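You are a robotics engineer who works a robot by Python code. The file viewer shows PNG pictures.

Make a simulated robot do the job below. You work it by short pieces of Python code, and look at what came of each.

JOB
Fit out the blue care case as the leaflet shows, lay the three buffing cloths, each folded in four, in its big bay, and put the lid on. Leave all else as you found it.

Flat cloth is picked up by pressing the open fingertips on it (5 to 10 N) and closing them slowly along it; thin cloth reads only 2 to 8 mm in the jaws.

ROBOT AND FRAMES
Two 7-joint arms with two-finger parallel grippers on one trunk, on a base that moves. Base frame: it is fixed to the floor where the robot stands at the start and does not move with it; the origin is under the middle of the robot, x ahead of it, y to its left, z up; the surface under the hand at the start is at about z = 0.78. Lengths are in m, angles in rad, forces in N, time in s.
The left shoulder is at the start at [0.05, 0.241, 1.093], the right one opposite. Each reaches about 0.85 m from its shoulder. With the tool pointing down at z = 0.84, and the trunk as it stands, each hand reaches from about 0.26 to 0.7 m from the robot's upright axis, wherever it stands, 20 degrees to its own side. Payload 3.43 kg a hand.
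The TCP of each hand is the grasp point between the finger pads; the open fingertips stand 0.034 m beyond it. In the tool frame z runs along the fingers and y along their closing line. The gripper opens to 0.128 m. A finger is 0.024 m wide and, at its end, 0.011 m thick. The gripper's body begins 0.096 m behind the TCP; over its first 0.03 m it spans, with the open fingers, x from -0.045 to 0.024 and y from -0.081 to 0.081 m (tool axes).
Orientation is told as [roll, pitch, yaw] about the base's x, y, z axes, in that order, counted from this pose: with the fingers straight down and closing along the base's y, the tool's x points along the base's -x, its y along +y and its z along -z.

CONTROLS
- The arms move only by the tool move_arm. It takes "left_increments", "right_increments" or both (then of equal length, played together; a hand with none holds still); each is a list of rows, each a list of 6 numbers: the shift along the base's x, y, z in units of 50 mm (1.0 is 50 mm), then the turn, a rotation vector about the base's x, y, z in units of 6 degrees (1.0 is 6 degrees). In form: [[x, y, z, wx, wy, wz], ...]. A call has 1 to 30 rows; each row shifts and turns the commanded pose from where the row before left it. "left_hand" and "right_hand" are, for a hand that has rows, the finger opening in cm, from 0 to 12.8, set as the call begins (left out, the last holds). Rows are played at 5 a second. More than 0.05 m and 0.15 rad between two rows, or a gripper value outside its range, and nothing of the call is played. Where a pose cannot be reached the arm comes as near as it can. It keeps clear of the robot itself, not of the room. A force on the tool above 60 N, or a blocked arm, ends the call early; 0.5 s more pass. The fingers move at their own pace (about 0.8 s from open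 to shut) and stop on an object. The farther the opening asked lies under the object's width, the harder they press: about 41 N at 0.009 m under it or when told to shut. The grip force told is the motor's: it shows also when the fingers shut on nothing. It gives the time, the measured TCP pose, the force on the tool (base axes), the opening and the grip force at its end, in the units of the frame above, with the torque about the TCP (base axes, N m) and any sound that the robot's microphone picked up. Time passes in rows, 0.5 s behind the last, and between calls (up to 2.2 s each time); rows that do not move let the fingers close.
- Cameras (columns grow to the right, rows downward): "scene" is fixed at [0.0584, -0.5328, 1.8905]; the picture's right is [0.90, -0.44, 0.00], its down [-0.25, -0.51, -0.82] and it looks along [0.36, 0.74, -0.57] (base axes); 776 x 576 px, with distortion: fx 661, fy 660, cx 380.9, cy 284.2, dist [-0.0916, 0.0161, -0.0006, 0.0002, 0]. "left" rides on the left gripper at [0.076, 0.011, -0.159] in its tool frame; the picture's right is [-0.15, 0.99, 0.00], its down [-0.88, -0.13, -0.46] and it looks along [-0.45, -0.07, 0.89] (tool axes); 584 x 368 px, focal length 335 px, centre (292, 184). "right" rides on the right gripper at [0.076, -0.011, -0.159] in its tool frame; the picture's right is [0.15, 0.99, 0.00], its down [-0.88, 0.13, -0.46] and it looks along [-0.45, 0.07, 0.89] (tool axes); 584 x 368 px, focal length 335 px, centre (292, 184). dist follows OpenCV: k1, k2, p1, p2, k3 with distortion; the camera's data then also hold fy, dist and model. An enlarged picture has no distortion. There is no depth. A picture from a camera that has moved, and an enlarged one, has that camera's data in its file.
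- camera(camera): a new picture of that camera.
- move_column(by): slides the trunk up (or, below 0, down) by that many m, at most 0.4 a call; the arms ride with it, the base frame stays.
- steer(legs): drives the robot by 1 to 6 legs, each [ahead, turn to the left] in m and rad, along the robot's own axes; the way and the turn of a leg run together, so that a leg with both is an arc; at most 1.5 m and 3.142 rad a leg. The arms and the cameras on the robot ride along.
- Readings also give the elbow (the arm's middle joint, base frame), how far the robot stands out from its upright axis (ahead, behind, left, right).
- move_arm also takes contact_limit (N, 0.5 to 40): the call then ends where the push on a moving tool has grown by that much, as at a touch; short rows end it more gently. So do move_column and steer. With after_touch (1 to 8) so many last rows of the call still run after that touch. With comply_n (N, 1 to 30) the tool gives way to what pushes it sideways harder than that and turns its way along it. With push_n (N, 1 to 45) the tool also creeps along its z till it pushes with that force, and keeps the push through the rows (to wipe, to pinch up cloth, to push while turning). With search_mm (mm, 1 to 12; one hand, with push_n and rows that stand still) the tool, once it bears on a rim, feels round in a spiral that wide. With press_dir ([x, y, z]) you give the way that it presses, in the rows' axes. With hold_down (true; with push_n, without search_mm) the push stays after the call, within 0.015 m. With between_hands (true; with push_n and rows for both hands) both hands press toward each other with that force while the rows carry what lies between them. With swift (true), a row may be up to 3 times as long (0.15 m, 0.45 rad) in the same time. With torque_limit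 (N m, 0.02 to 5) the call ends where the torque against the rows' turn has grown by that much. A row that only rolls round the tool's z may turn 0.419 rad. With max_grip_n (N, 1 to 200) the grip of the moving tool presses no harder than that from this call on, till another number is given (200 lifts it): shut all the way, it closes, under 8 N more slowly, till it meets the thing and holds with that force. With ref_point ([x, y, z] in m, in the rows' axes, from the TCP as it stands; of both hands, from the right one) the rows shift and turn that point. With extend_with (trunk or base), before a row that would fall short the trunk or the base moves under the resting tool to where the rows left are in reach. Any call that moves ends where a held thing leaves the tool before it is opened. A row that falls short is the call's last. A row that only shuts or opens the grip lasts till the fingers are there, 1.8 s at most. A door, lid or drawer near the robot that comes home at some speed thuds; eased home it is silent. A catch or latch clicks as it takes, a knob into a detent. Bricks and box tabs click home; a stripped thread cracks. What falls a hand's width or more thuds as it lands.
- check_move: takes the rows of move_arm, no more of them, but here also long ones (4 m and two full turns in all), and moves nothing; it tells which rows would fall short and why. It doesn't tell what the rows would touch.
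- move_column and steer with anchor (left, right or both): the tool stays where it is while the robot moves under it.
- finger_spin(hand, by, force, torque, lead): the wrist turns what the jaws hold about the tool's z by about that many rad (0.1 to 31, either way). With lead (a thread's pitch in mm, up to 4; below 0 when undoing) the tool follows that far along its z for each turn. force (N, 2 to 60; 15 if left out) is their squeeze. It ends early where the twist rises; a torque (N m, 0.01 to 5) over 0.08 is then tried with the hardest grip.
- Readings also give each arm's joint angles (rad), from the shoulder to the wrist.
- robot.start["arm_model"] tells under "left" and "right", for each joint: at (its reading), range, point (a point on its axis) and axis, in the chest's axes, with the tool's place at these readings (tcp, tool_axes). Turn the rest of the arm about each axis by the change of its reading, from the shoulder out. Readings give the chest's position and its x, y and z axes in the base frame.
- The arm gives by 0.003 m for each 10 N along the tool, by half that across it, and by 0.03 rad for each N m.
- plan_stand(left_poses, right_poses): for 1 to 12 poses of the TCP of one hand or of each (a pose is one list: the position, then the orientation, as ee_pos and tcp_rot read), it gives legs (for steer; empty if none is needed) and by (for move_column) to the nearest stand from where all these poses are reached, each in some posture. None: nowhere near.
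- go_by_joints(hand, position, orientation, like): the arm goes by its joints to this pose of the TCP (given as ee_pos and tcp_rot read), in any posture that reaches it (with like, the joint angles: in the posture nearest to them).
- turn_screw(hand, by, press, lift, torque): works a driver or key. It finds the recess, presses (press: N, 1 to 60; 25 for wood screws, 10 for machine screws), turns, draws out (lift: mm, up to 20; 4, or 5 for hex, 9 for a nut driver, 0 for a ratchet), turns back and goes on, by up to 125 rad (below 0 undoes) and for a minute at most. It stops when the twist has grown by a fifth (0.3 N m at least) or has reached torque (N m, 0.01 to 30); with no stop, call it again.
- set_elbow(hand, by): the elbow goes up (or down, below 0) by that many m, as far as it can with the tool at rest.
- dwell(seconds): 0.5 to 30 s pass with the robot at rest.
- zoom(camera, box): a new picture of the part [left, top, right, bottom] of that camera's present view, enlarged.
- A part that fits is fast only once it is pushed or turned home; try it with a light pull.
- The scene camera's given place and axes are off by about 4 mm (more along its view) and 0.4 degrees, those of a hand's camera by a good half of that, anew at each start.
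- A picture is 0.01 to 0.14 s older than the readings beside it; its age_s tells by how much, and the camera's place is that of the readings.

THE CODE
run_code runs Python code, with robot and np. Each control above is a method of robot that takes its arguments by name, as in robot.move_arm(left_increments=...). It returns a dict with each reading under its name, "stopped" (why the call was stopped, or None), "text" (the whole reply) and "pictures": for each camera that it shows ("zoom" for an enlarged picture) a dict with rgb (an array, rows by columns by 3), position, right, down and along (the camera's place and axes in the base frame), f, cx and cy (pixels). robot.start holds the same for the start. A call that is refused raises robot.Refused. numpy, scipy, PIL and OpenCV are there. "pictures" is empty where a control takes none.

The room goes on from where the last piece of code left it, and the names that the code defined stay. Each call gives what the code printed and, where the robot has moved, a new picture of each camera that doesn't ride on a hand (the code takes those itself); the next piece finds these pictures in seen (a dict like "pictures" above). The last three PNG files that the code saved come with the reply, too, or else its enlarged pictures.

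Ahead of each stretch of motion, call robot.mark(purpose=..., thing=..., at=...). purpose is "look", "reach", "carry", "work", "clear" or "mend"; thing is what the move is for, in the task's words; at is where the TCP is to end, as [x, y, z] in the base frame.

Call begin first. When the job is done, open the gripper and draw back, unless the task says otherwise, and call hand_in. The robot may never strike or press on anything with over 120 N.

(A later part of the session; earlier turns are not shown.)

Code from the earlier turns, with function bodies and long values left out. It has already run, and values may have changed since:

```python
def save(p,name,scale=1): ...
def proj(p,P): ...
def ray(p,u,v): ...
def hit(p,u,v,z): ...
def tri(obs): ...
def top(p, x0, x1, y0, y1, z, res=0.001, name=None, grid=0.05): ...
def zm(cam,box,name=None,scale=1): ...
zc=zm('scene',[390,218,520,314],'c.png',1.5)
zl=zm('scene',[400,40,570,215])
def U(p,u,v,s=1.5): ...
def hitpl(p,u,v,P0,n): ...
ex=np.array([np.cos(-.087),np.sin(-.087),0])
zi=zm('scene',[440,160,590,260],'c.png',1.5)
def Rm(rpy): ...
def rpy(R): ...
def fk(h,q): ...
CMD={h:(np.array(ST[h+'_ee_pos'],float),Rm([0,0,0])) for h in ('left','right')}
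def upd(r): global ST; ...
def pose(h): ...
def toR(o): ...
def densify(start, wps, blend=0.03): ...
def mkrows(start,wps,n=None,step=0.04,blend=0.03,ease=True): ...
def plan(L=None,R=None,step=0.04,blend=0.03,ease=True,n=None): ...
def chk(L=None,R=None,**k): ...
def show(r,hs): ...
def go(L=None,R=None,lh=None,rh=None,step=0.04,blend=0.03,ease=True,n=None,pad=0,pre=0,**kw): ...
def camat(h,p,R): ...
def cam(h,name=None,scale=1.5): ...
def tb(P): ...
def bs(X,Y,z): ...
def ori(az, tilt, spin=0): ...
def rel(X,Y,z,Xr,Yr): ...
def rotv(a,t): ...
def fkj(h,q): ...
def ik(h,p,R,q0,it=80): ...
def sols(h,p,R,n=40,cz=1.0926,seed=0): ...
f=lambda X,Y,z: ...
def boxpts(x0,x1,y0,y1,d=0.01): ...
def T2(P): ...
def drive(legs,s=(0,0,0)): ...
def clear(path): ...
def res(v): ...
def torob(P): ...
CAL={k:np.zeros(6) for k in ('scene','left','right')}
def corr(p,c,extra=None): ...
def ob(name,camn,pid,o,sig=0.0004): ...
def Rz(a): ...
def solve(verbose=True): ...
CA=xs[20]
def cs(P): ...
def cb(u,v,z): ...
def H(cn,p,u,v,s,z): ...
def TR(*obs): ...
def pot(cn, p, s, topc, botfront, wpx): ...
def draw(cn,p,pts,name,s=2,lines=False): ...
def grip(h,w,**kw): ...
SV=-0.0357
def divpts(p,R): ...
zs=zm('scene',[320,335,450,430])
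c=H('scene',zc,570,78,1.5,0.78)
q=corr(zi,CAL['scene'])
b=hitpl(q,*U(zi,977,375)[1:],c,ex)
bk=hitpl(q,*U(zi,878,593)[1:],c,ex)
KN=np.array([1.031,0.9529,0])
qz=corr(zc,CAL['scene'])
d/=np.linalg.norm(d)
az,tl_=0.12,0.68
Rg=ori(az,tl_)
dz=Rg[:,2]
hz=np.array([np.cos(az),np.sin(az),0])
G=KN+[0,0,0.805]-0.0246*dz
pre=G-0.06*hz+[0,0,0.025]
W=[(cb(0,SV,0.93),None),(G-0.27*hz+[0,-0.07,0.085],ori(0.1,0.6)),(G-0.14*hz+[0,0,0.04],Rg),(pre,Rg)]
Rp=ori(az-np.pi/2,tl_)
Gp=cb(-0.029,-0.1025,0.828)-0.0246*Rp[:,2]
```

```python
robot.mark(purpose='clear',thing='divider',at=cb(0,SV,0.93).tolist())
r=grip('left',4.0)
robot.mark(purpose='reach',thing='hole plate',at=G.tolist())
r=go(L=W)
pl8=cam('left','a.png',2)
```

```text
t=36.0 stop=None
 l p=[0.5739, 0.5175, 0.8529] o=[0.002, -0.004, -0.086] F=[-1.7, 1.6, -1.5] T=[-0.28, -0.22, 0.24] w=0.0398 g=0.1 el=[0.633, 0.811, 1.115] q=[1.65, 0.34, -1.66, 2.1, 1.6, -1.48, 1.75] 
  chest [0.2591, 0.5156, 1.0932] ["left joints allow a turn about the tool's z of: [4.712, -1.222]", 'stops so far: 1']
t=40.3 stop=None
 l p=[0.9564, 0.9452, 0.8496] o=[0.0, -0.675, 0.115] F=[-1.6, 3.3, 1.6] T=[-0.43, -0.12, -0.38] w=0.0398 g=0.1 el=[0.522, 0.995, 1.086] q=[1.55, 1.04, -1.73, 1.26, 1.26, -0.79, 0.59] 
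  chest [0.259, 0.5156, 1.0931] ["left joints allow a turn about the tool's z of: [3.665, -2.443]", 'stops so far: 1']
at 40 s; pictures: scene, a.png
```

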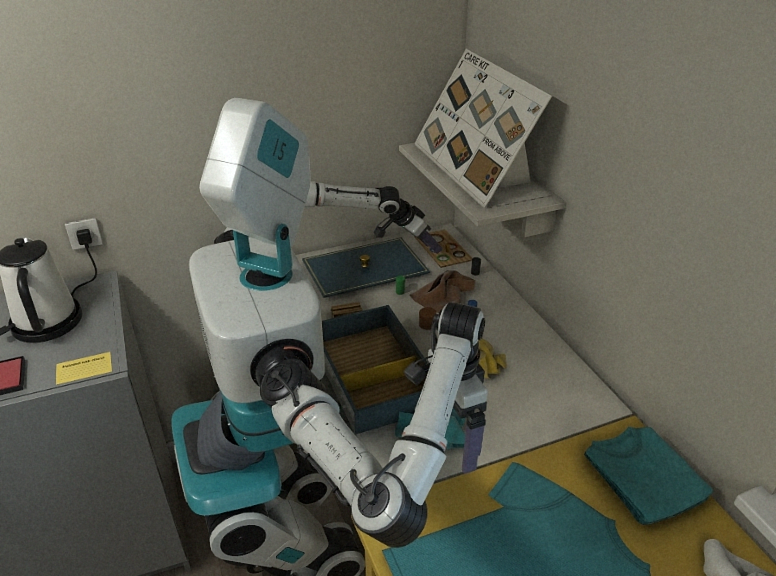

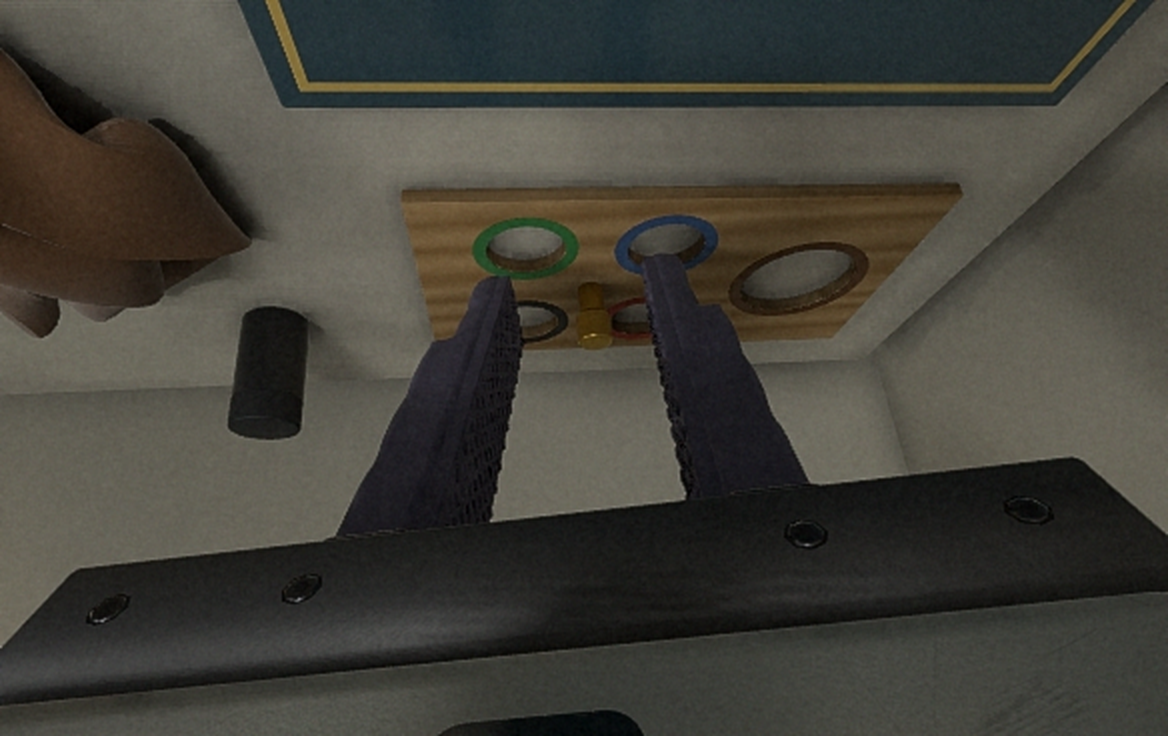

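```python
z8a=zm('left',[190,80,340,180],'a.png',2); z8b=zm('left',[350,80,500,180],'b.png',2); z8c=zm('left',[90,140,190,230],'c.png',1.5)
```

```text
at 40 s; pictures: a.png, b.png, c.png
```

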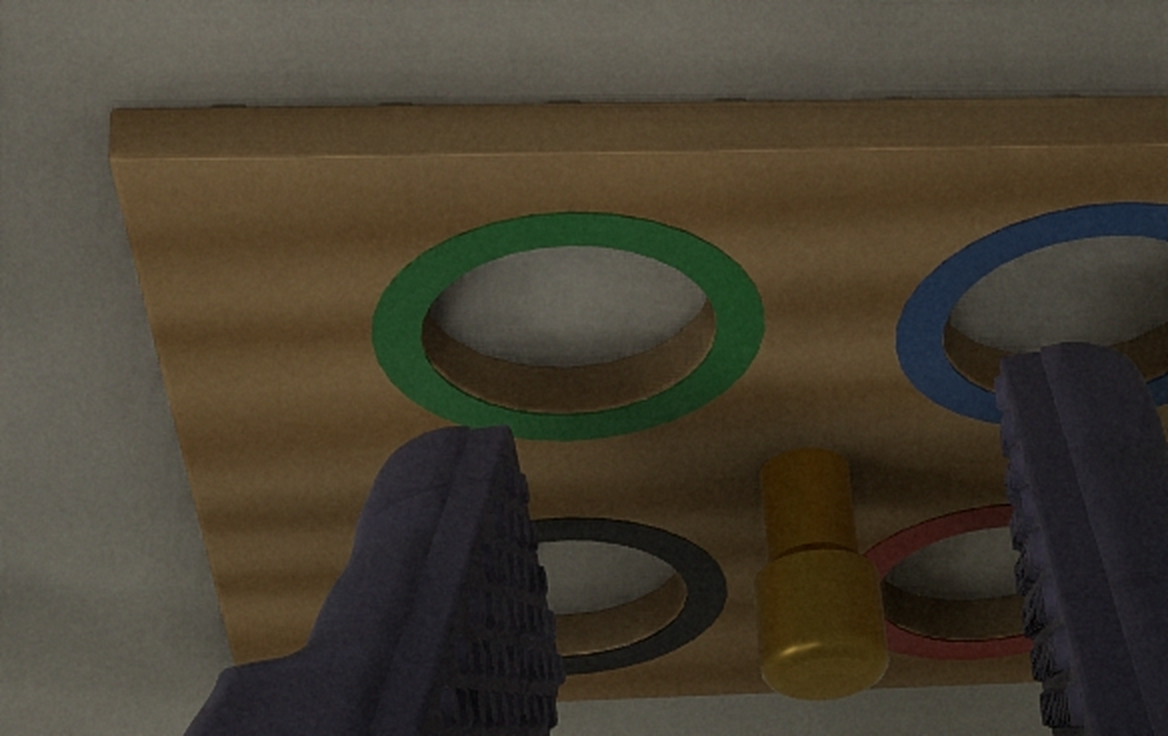

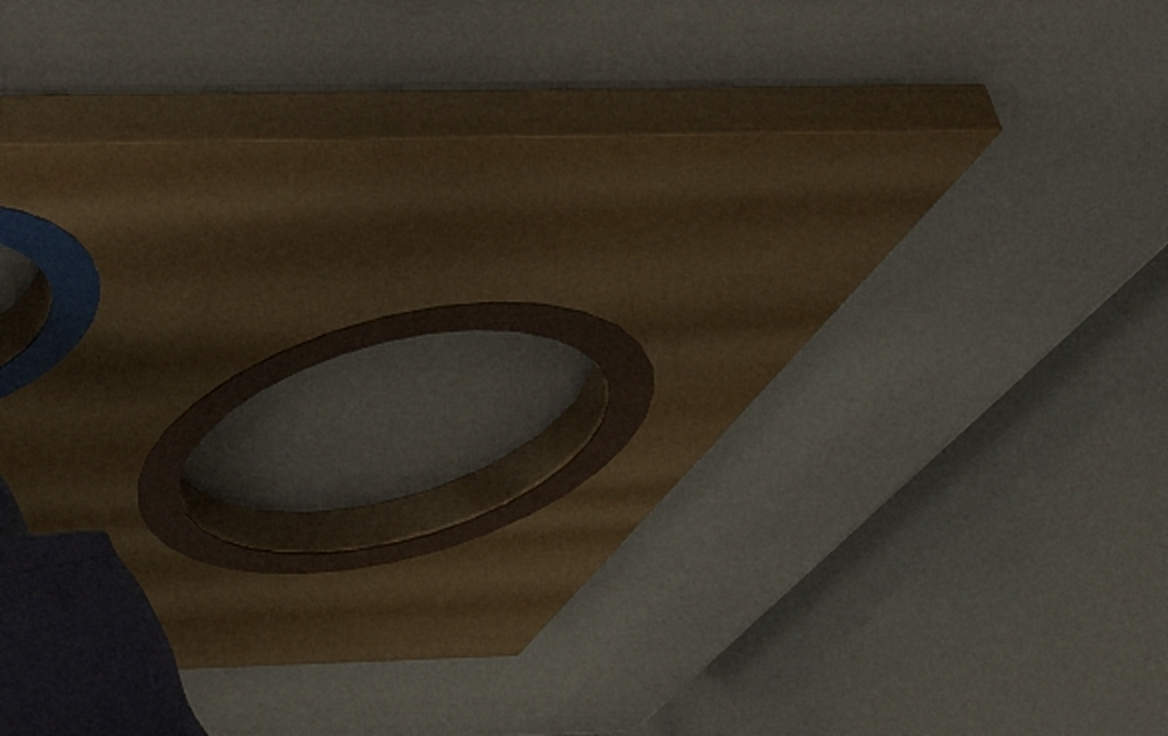

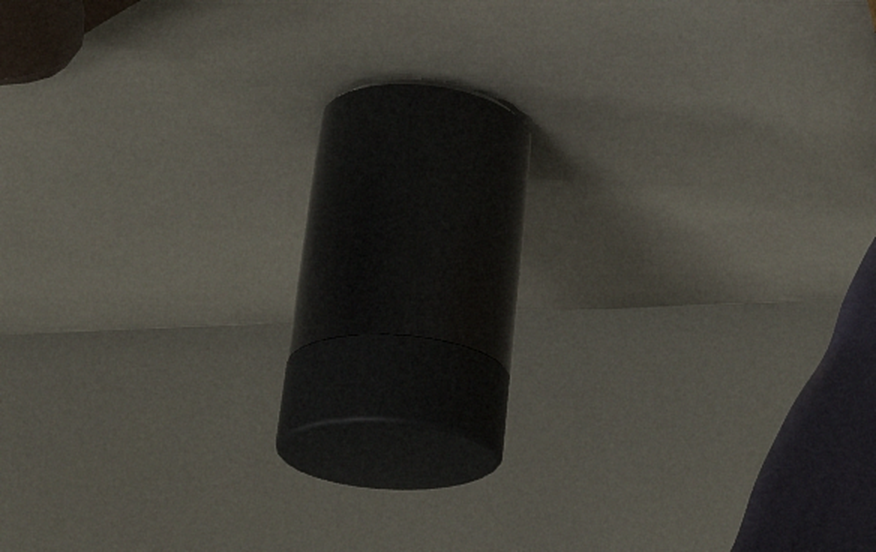

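```python
print('NR',TR(('left',z8a,110,158,2),('scene',zc,453,437,1.5)))
print('NRb',TR(('left',z8a,113,108,2),('scene',zc,453,448,1.5)))
print('NL',TR(('left',z8b,1002,129,2),('scene',zc,217,163,1.5)))
print('FL',TR(('left',z8b,520,655,2),('scene',zc,492,106,1.5)))
print('knob',TR(('left',z8a,824,670,2),('scene',zc,514,247,1.5)))
print('black top',TR(('left',z8c,390,453,1.5),('scene',zc,772,375,1.5)))
for z in (0.786,):
    c=[H('left',z8a,110,158,2,z),H('left',z8b,1002,129,2,z),H('left',z8b,520,655,2,z)]; print(c,np.linalg.norm(c[0]-c[1]),np.linalg.norm(c[2]-c[1]))
    print([H('left',z8a,*uv,2,z) for uv in [(421,330),(717,328),(570,245),(565,413)]], H('left',z8a,805,466,2,z))
    print([H('left',z8b,*uv,2,z) for uv in [(181,490),(607,388)]])
```

```text
NR (array([0.9713, 0.8925, 0.7846]), [array([-1. , -3.1]), array([ 0.5, -0.9])])
NRb (array([0.9715, 0.8927, 0.7794]), [array([-0.2, -0.8]), array([ 0.1, -0.2])])
NL (array([0.9864, 1.0873, 0.786 ]), [array([-1. , -1.8]), array([ 0.1, -0.7])])
FL (array([1.0992, 1.0795, 0.7849]), [array([-1.2, -1.7]), array([-0., -1.])])
knob (array([1.0313, 0.9543, 0.8104]), [array([-1.1, -2.3]), array([ 0.2, -1. ])])
black top (array([1.0493, 0.8205, 0.8283]), [array([-0.7, -1.6]), array([ 0.2, -0.6])])
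[array([0.9704, 0.8929, 0.786 ]), array([0.987 , 1.0878, 0.786 ]), array([1.0979, 1.0791, 0.786 ])] 0.19561874537651427 0.11130039440883616
[array([0.9995, 0.9163, 0.786 ]), array([1.0028, 0.9455, 0.786 ]), array([0.9875, 0.9319, 0.786 ]), array([1.0164, 0.9292, 0.786 ])] [1.0306 0.9547 0.786 ]
[array([1.0452, 1.0201, 0.786 ]), array([1.0294, 1.065 , 0.786 ])]
at 40 s; pictures: none, as the robot has not moved
```

```python
KN=np.array([1.031,0.9545,0]); G=KN+[0,0,0.8045]-0.0246*dz
r=go(L=[(G-0.015*hz+[0,0,0.003],None),(G,None)],step=0.025,blend=0.01)
pl9=cam('left','a.png',2)
print(H('left',pl9,0,0,2,0.8))
draw('left',pl9,[KN+[0,0,0.81]],'a.png');
r=grip('left',0)
pl9b=cam('left','b.png',2)
```

```text
t=41.6 stop=None
 l p=[1.016, 0.9533, 0.8232] o=[-0.002, -0.675, 0.117] F=[-3.1, 2.5, 0.5] T=[-0.3, -0.34, -0.14] w=0.0398 g=0.1 el=[0.574, 0.94, 1.062] q=[1.44, 0.79, -1.66, 0.79, 1.45, -0.73, 0.29] 
  chest [0.2591, 0.5156, 1.0931] ["left joints allow a turn about the tool's z of: [3.316, -2.618]", 'stops so far: 1']
[0.926  0.8656 0.8   ]
t=42.3 stop=None
 l p=[1.0161, 0.9532, 0.8231] o=[-0.002, -0.675, 0.117] F=[-3.1, 2.8, 0.4] T=[-0.32, -0.33, -0.16] w=0.0126 g=41.5 el=[0.574, 0.94, 1.062] q=[1.44, 0.79, -1.66, 0.79, 1.45, -0.73, 0.29] 
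  chest [0.2591, 0.5156, 1.0931] ["left joints allow a turn about the tool's z of: [3.316, -2.618]", 'stops so far: 1']
at 42 s; pictures: scene, a.png, b.png
```

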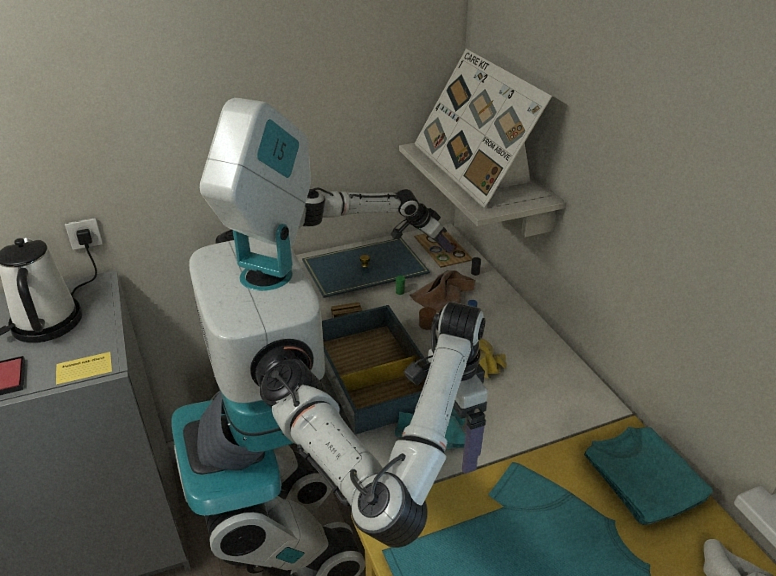

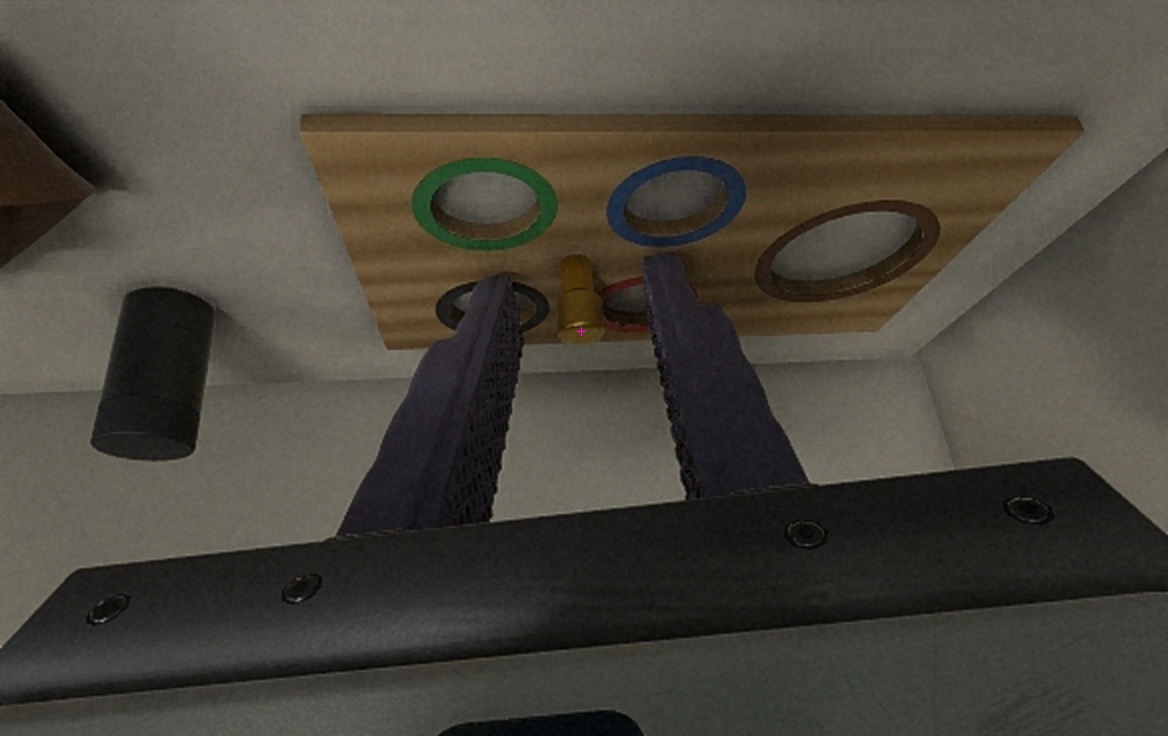

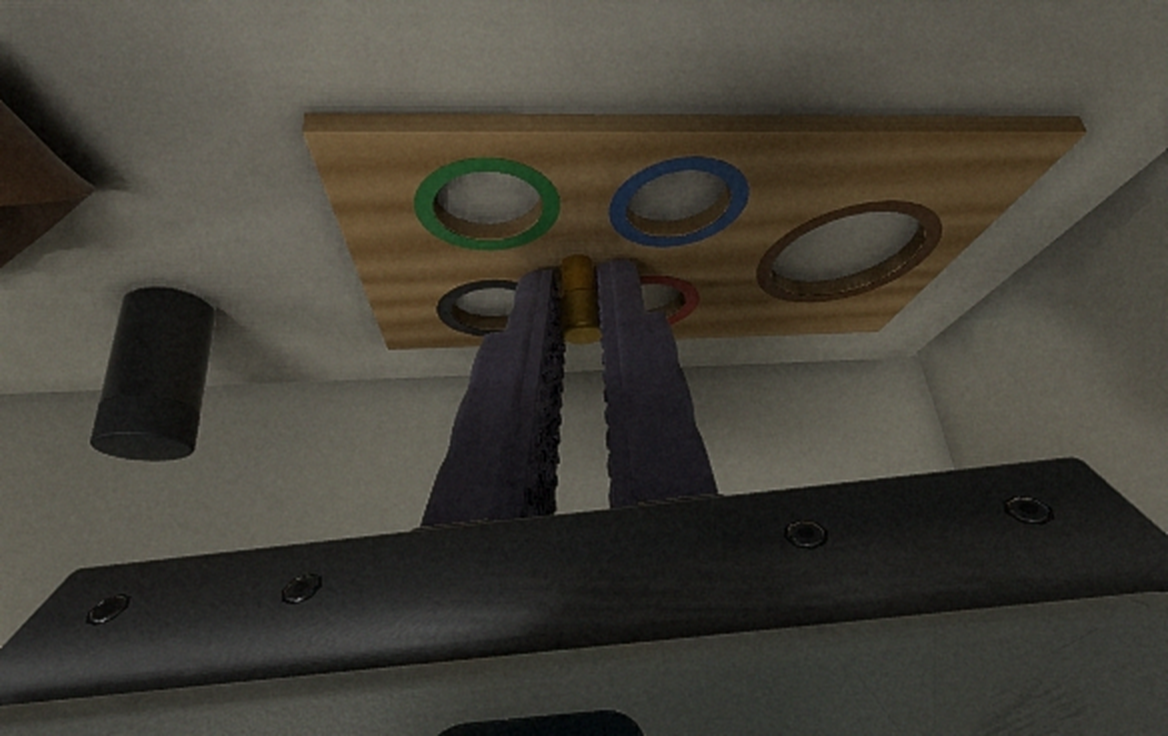

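```python
zp_=0.785
cr=np.array([H('left',pl9b,*uv,2,zp_) for uv in [(304,131),(1086,131),(879,330.5),(388,349.5)]])
cr0=np.array([H('left',pl9,*uv,2,zp_) for uv in [(301,131),(1083,130),(877,330.5),(386,349.5)]])
print(cr,[np.linalg.norm(cr[i]-cr[i-1]) for i in range(4)],cr0)
PC=cr.mean(0); lv=(cr[1]-cr[0]+cr[2]-cr[3]); PA=np.arctan2(lv[1],lv[0]); print(PC,PA-np.pi/2)
tp,tR=pose('left')
Pin=(cr-tp)@tR; PCin=tR.T@(PC-tp)
holes={n:H('left',pl9,*uv,2,zp_) for n,uv in dict(green=(485,205),blue=(676,203.5),brown=(846,253)).items()}
print({n:Rz(-PA)@(v-cr0.mean(0)) for n,v in holes.items()})
BV=-0.1025
Rp=Rz(CA-PA)@CMD['left'][1]
Gp=cb(0,BV,0.809)-Rz(CA-PA)@(PC-tp); print(Gp,rpy(Rp))
W=[(G+[0,0,0.03]-0.008*hz,None),(G-0.06*hz+[0,-0.01,0.06],None),(G-0.2*hz+[0,-0.09,0.095],None),([0.72,0.6,0.925],ori(-0.9,tl_)),(Gp+[0,0,0.075],Rp),(Gp+[0,0,0.052],None)]
print(chk(L=W+[(Gp,None)]))
robot.mark(purpose='carry',thing='hole plate',at=Gp.tolist())
r=go(L=W,step=0.03,blend=0.015)
pl10=cam('left','a.png',2)
tp,tR=pose('left')
draw('left',pl10,list(tp+Pin@tR.T)+[cb(u,v,0.85) for u in(-0.0996,0.0996) for v in (-0.1597,0.1597)],'a.png');
zs=zm('scene',[320,335,450,430]); draw('scene',zs,list(tp+Pin@tR.T),'b.png',1.5);
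```

```text
[[0.9712 0.8936 0.785 ]
 [0.9877 1.0883 0.785 ]
 [1.0982 1.0792 0.785 ]
 [1.0821 0.8837 0.785 ]] [np.float64(0.11132082871681152), np.float64(0.19540043728452083), np.float64(0.11088079015407742), np.float64(0.19614561622249113)] [[0.9712 0.893  0.785 ]
 [0.9875 1.0875 0.785 ]
 [1.0984 1.0785 0.785 ]
 [1.0821 0.883  0.785 ]]
[1.0348 0.9862 0.785 ] -0.08343321047834351
{'green': array([-0.0575,  0.0286,  0.    ]), 'blue': array([-0.0047,  0.028 ,  0.    ]), 'brown': array([0.0579, 0.0014, 0.    ])}
[0.5351 0.47   0.8471] [-0.    -0.68  -1.454]
every row is in reach
t=48.8 stop=None
 l p=[0.5358, 0.4702, 0.8991] o=[-0.007, -0.681, -1.449] F=[-1.7, 2.8, -0.9] T=[-0.3, -0.37, 0.25] w=0.0126 g=41.1 el=[0.597, 0.907, 1.111] q=[1.65, 0.67, -1.7, 2.49, 1.19, -0.88, 0.6] 
  chest [0.2591, 0.5155, 1.0931] ["left joints allow a turn about the tool's z of: [6.109, -2.967]", 'stops so far: 1']
at 49 s; pictures: scene, a.png, b.png
```

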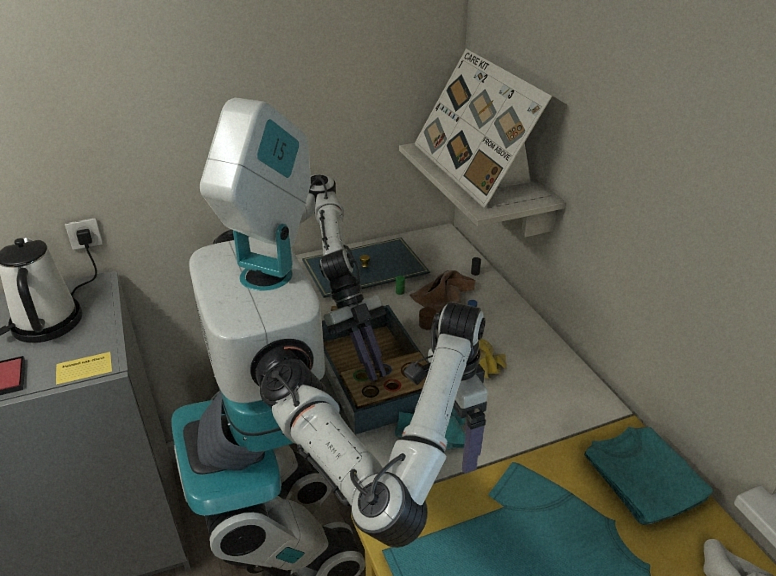

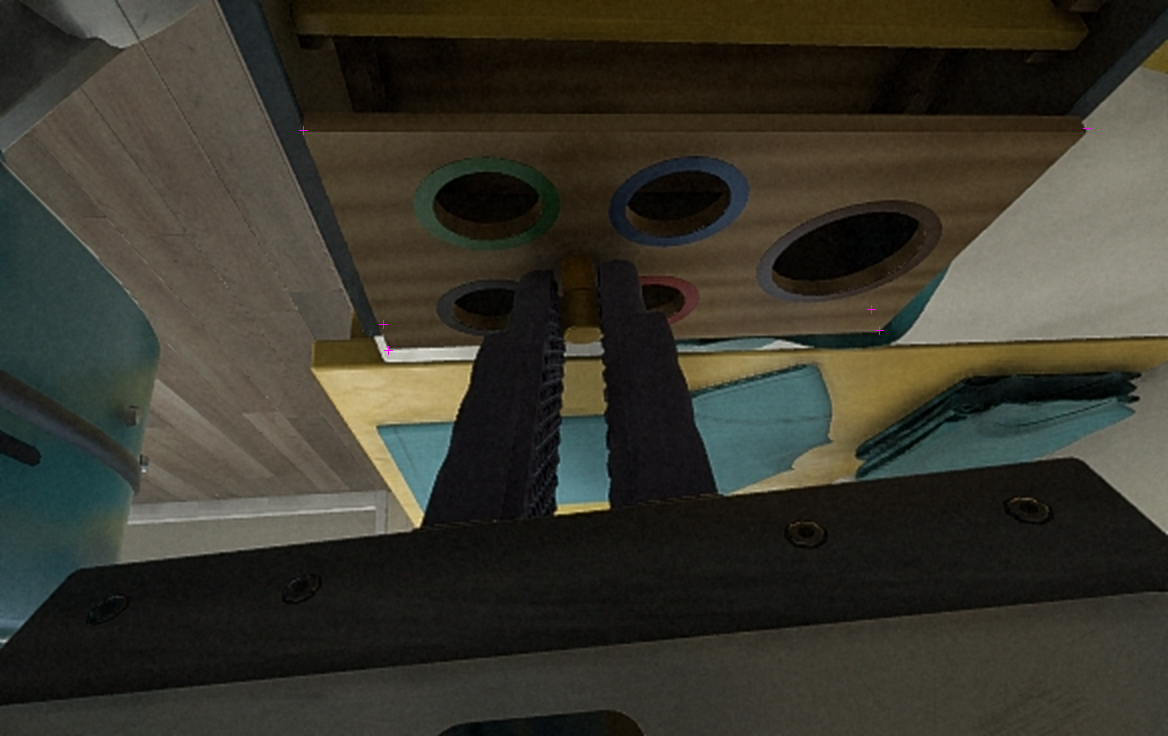

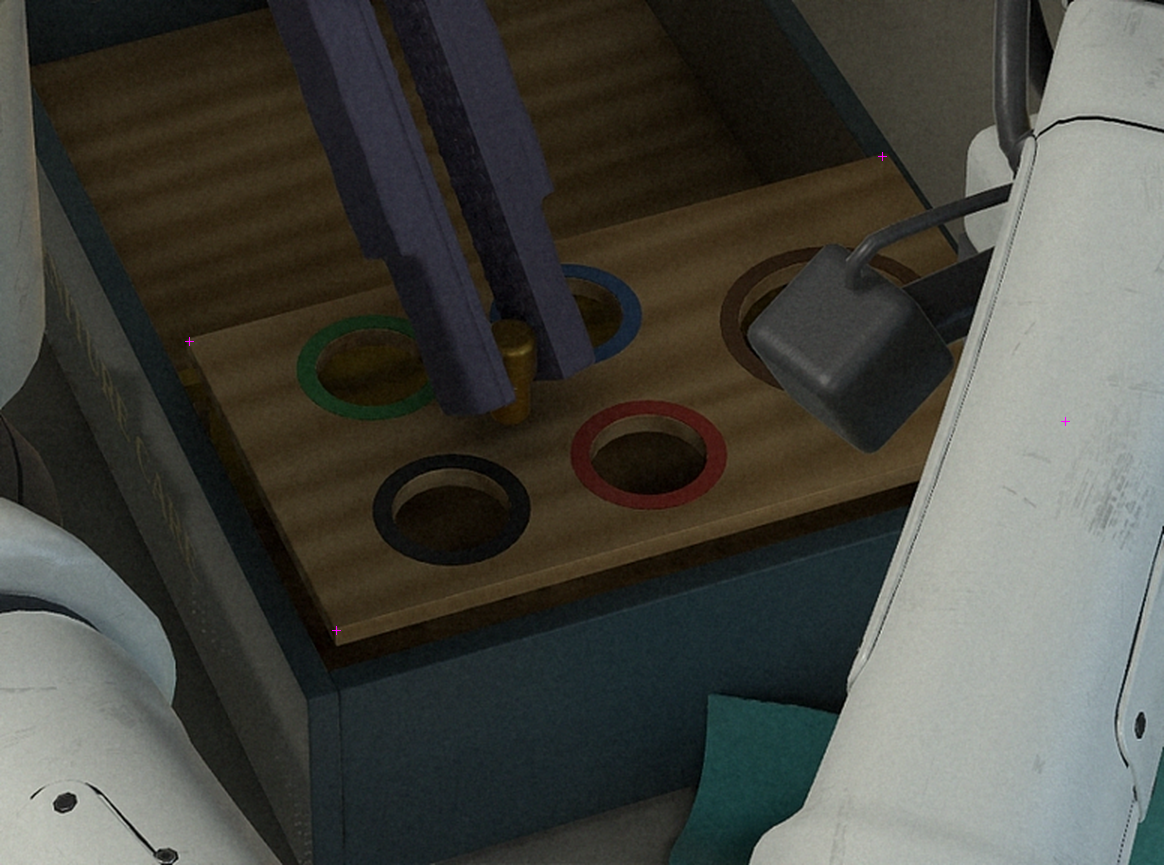

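```python
cc_=np.array([cs(p) for p in tp+Pin@tR.T]); print(cc_)
print('divider top',cs(H('left',pl10,1074,49,2,0.838)),cs(H('left',pl10,297,33,2,0.838)))
off=np.array([cc_[:,0].mean(),cc_[:,1].mean()-BV,0]); yaw=np.arctan2(*(cc_[1]-cc_[0]+cc_[2]-cc_[3])[[1,0]]); print(off,yaw)
Gp2=Gp-Rz(CA)@off*0.7; Rp2=Rz(-yaw*0.7)@Rp
r=go(L=[(Gp2+[0,0,0.047],Rp2),(Gp2+[0,0,-0.003],None)],step=0.007,blend=0,contact_limit=7)
tp,tR=pose('left'); print(np.array([cs(p) for p in tp+Pin@tR.T]))
pl11=cam('left'); draw('left',pl11,list(tp+Pin@tR.T),'a.png');
zs=zm('scene',[320,335,450,430]); draw('scene',zs,list(tp+Pin@tR.T),'b.png',1.5);
```

```text
[[-0.0972 -0.0471  0.8609]
 [ 0.0982 -0.0464  0.8604]
 [ 0.0989 -0.1573  0.8611]
 [-0.0972 -0.1584  0.8616]]
divider top [ 0.0996 -0.0409  0.838 ] [-0.0986 -0.0407  0.838 ]
[0.0007 0.0002 0.    ] 0.004807337183462052
t=51.8 stop=stopped in row 9 (left hand): the force on the tool changed by as much as was asked; the commanded pose now lies on the row's line, as far along as the tool got
 l p=[0.5356, 0.47, 0.8491] o=[0.004, -0.679, -1.464] F=[-1.0, 2.2, -1.1] T=[-0.35, -0.11, 0.18] w=0.0126 g=40.5 el=[0.598, 0.905, 1.073] q=[1.51, 0.66, -1.78, 2.46, 0.98, -0.86, 0.6] 
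  chest [0.259, 0.5156, 1.0931] ["left joints allow a turn about the tool's z of: [5.585, -3.316]", 'stops so far: 1', "stopped in row 9 (left hand): the force on the tool changed by as much as was asked; the commanded pose now lies on the row's line, as far along as the tool got"]
[[-0.0967 -0.0467  0.8105]
 [ 0.0987 -0.0475  0.8116]
 [ 0.0984 -0.1584  0.8119]
 [-0.0977 -0.158   0.8109]]
at 52 s; pictures: scene, a.png, b.png
```

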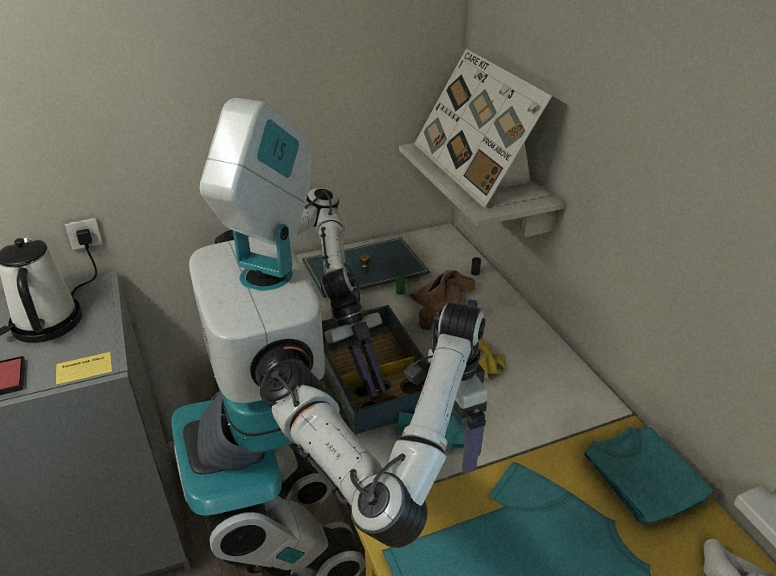

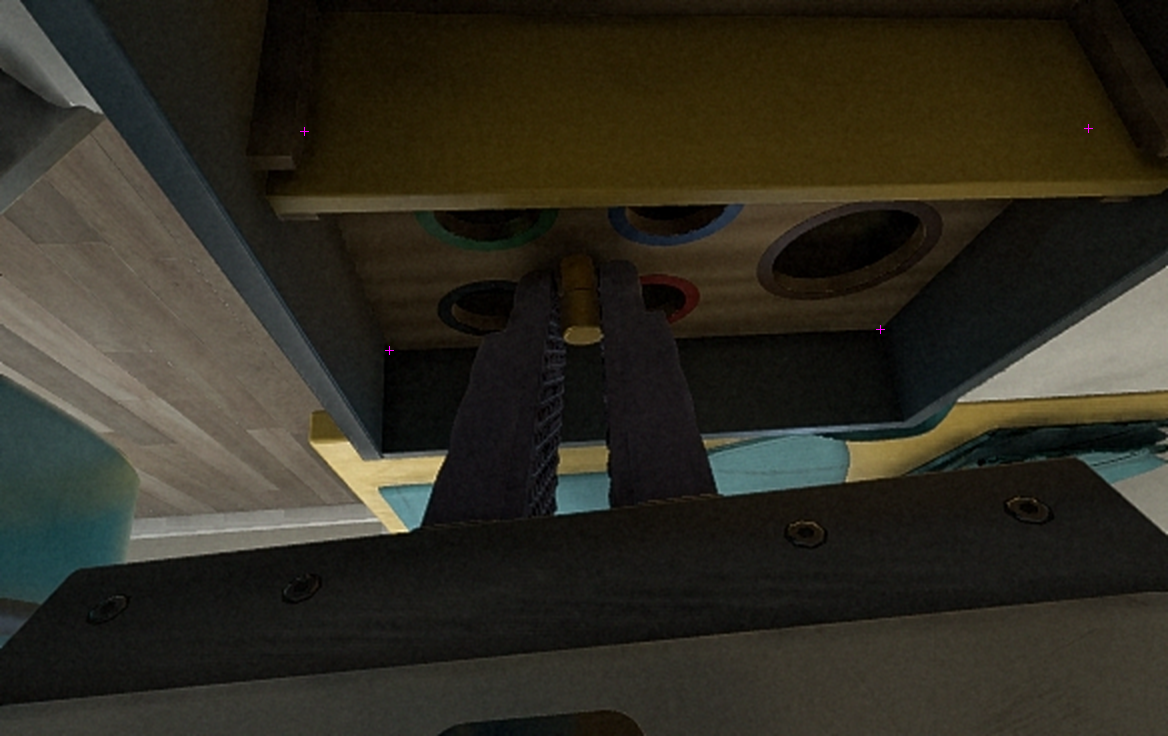

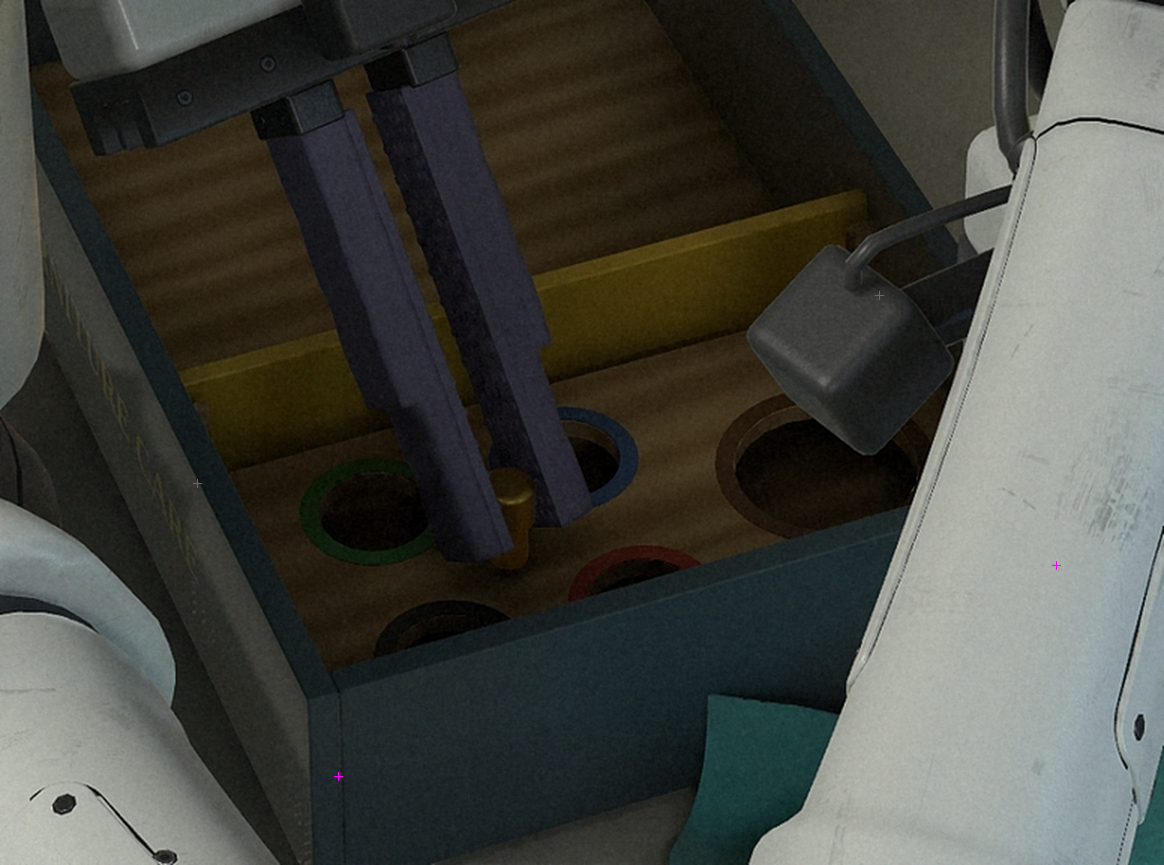

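```python
def boxd(P,lo,hi): return np.linalg.norm(np.maximum(np.maximum(np.array(lo)-P,P-np.array(hi)),0))
BOX={'shelf':([0.41,0.372,1.128],[0.66,0.842,1.45]),'br1':([0.565,0.40,1.048],[0.66,0.425,1.13]),'br2':([0.565,0.79,1.048],[0.66,0.815,1.13]),'wall':([0.654,-2,0],[1,2,3]),'wallL':([-2,0.931,0],[1,2,3])}
SPH=[((0,0,-0.236),0.05),((0,0,-0.19),0.047),((-0.02,0,-0.15),0.05),((-0.01,0.055,-0.115),0.038),((-0.01,-0.055,-0.115),0.038),((0.082,0,-0.172),0.03),((0,0,0.02),0.02)]
def room(h,W,blend=0.02):
    s,X,sl=densify(CMD[h],W,blend); out={}
    for i in range(0,len(s),8):
        R=sl(s[i]).as_matrix()
        for c,rad in SPH:
            P=tb(X[i]+R@np.array(c))
            for k,(lo,hi) in BOX.items(): out[k]=min(out.get(k,9),round(float(boxd(P,lo,hi)-rad),3))
    return {k:v for k,v in out.items() if v<0.06}
PU,PV=0.0007,-0.1026
HOLE={'green':(PU-0.0575,PV+0.0283),'blue':(PU-0.0047,PV+0.0283),'black':(PU-0.0575,PV-0.0283),'red':(PU-0.0047,PV-0.0283),'brown':(PU+0.0583,PV)}
POT={'black':(1.0495,0.8207,0.828),'green':(0.8008,0.836,0.828),'red':(0.5388,1.0421,0.828),'blue':(0.921,0.6437,0.828),'brown':(0.7948,0.667,0.822)}
def potgrasp(x,y,ztop,az,t,l0=0.003,depth=0.019):
    # lowest fingertip corner lies l0 toward the hand from the pot's axis, depth under its top
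    R=ori(az,t); hz=np.array([np.cos(az),np.sin(az),0])
    corner=np.array([x,y,ztop-depth])-l0*hz
    return corner-R@np.array([0.012,0,0.034]),R,hz
G,Rg,hz=potgrasp(*POT['black'],0.1,0.68); print(G)
tp,tR=CMD['left']
W=[(tp-0.06*tR[:,2]+[0,0,0.02],None),([0.72,0.66,0.93],ori(-0.5,0.68)),(G-0.15*hz+[0,0,0.075],Rg),(G-0.045*hz+[0,0,0.035],Rg)]
print(room('left',W+[(G,None)]),chk(L=W+[(G,None)]))
robot.mark(purpose='clear',thing='hole plate',at=W[0][0].tolist())
r=grip('left',3.0)
pl12=cam('left'); draw('left',pl12,[cb(u+0.02*np.cos(a),v+0.02*np.sin(a),0.811) for k,(u,v) in HOLE.items() if k!='brown' for a in np.arange(0,6.28,0.785)],'b.png');
robot.mark(purpose='reach',thing='black pot',at=G.tolist())
r=go(L=W[:1],step=0.03,ease=False) if False else None
r=go(L=W,blend=0.02)
pl13=cam('left'); 
def circ(x,y,z,rad,n=8): return [np.array([x+rad*np.cos(a),y+rad*np.sin(a),z]) for a in np.arange(n)*2*np.pi/n]
draw('left',pl13,circ(*POT['black'],0.0136)+circ(*POT['black'][:2],0.78,0.0136),'a.png');
```

```text
[1.0345 0.8192 0.843 ]
{'shelf': 0.023, 'wall': 0.054} left hand would fall short: row 2, 3 (row 2: joint 4 at its end (1 is at the shoulder); short by 0.027 m and 0.0 rad; another posture of the arm reaches the last pose; with extend_with the robot looks for a place from which the rows are in reach)
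t=52.5 stop=None
 l p=[0.5357, 0.47, 0.8491] o=[0.004, -0.679, -1.464] F=[-0.4, 1.6, -1.4] T=[-0.3, -0.09, 0.22] w=0.0297 g=0.0 el=[0.598, 0.905, 1.073] q=[1.51, 0.66, -1.78, 2.46, 0.98, -0.86, 0.6] 
  chest [0.2591, 0.5156, 1.0931] ["left joints allow a turn about the tool's z of: [5.585, -3.316]", 'stops so far: 1']
t=53.2 stop=None
 l p=[0.5345, 0.4862, 0.8772] o=[-0.005, -0.675, -1.457] F=[-0.7, 3.1, -2.3] T=[-0.51, -0.24, 0.2] w=0.0297 g=0.1 el=[0.587, 0.924, 1.095] q=[1.59, 0.73, -1.74, 2.51, 1.12, -0.86, 0.55] 
  chest [0.2591, 0.5156, 1.0931] ['left hand out of reach, approached as far as the arm can: row 2 (row 2: joint 4 at its end (1 is at the shoulder); short by 0.027 m and 0.0 rad)', "left joints allow a turn about the tool's z of: [5.585, -2.618]", 'stops so far: 1']
at 53 s; pictures: scene, b.png, a.png
```

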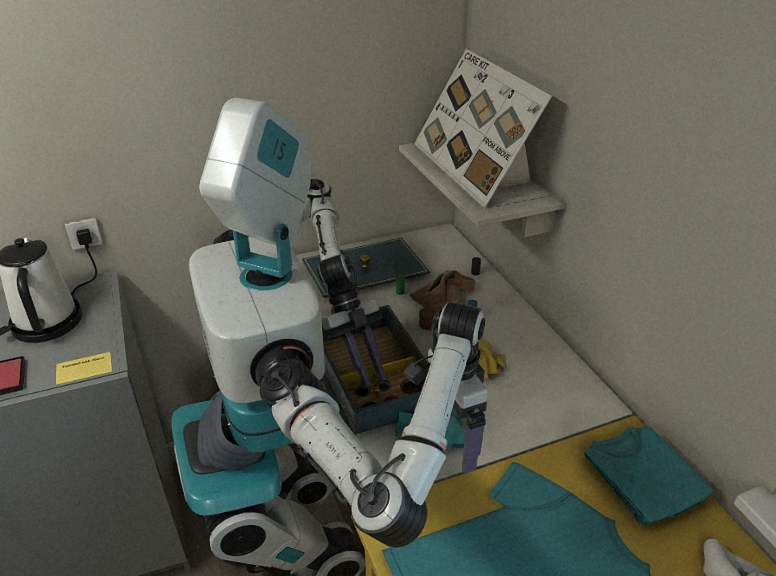

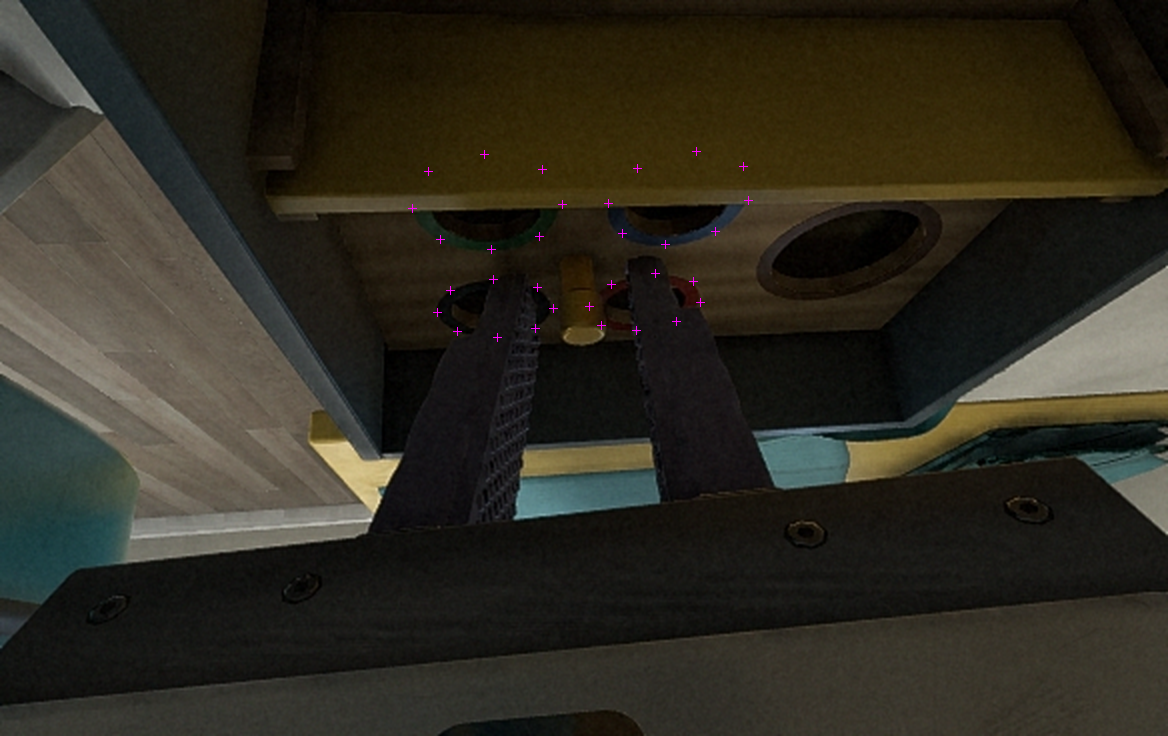

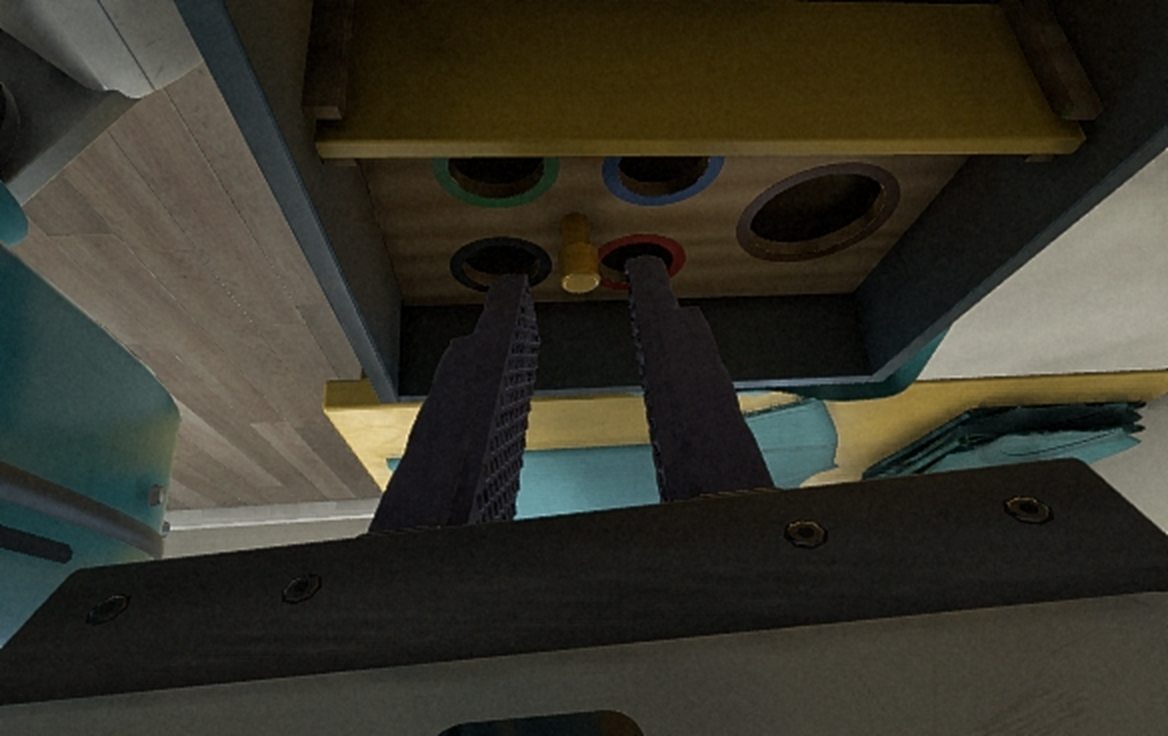

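```python
_go=go
def go(L=None,R=None,check=True,**kw):
    if check:
        t=chk(L,R,**{k:kw[k] for k in ('step','blend','ease','n') if k in kw})
        if 'every row' not in t: raise RuntimeError(t)
        for h,W in (('left',L),('right',R)):
            if W is not None:
                d=room(h,W,kw.get('blend',0.03))
                if d and min(d.values())<0.008: raise RuntimeError(('room',h,d))
    return _go(L,R,**kw)
tp,tR=CMD['left']; print(tp)
W=[(tp+[0.02,0,0.035],None),([0.72,0.63,0.93],ori(-0.7,0.68)),(G-0.15*hz+[0,0,0.075],Rg),(G-0.045*hz+[0,0,0.035],Rg)]
r=go(L=W,blend=0.02,lh=5.0)
pl13=cam('left'); 
draw('left',pl13,circ(*POT['black'],0.0136)+circ(*POT['black'][:2],0.78,0.0136),'a.png');
```

```text
[0.5345 0.4862 0.8772]
t=57.2 stop=None
 l p=[0.9899, 0.8138, 0.8786] o=[-0.005, -0.679, 0.105] F=[-2.7, 1.7, -0.3] T=[-0.21, -0.38, -0.14] w=0.0496 g=0.1 el=[0.578, 0.937, 1.097] q=[1.6, 0.78, -1.73, 1.25, 1.15, -0.94, 0.84] 
  chest [0.259, 0.5156, 1.0931] ["left joints allow a turn about the tool's z of: [3.84, -2.269]", 'stops so far: 1']
at 57 s; pictures: scene, a.png
```

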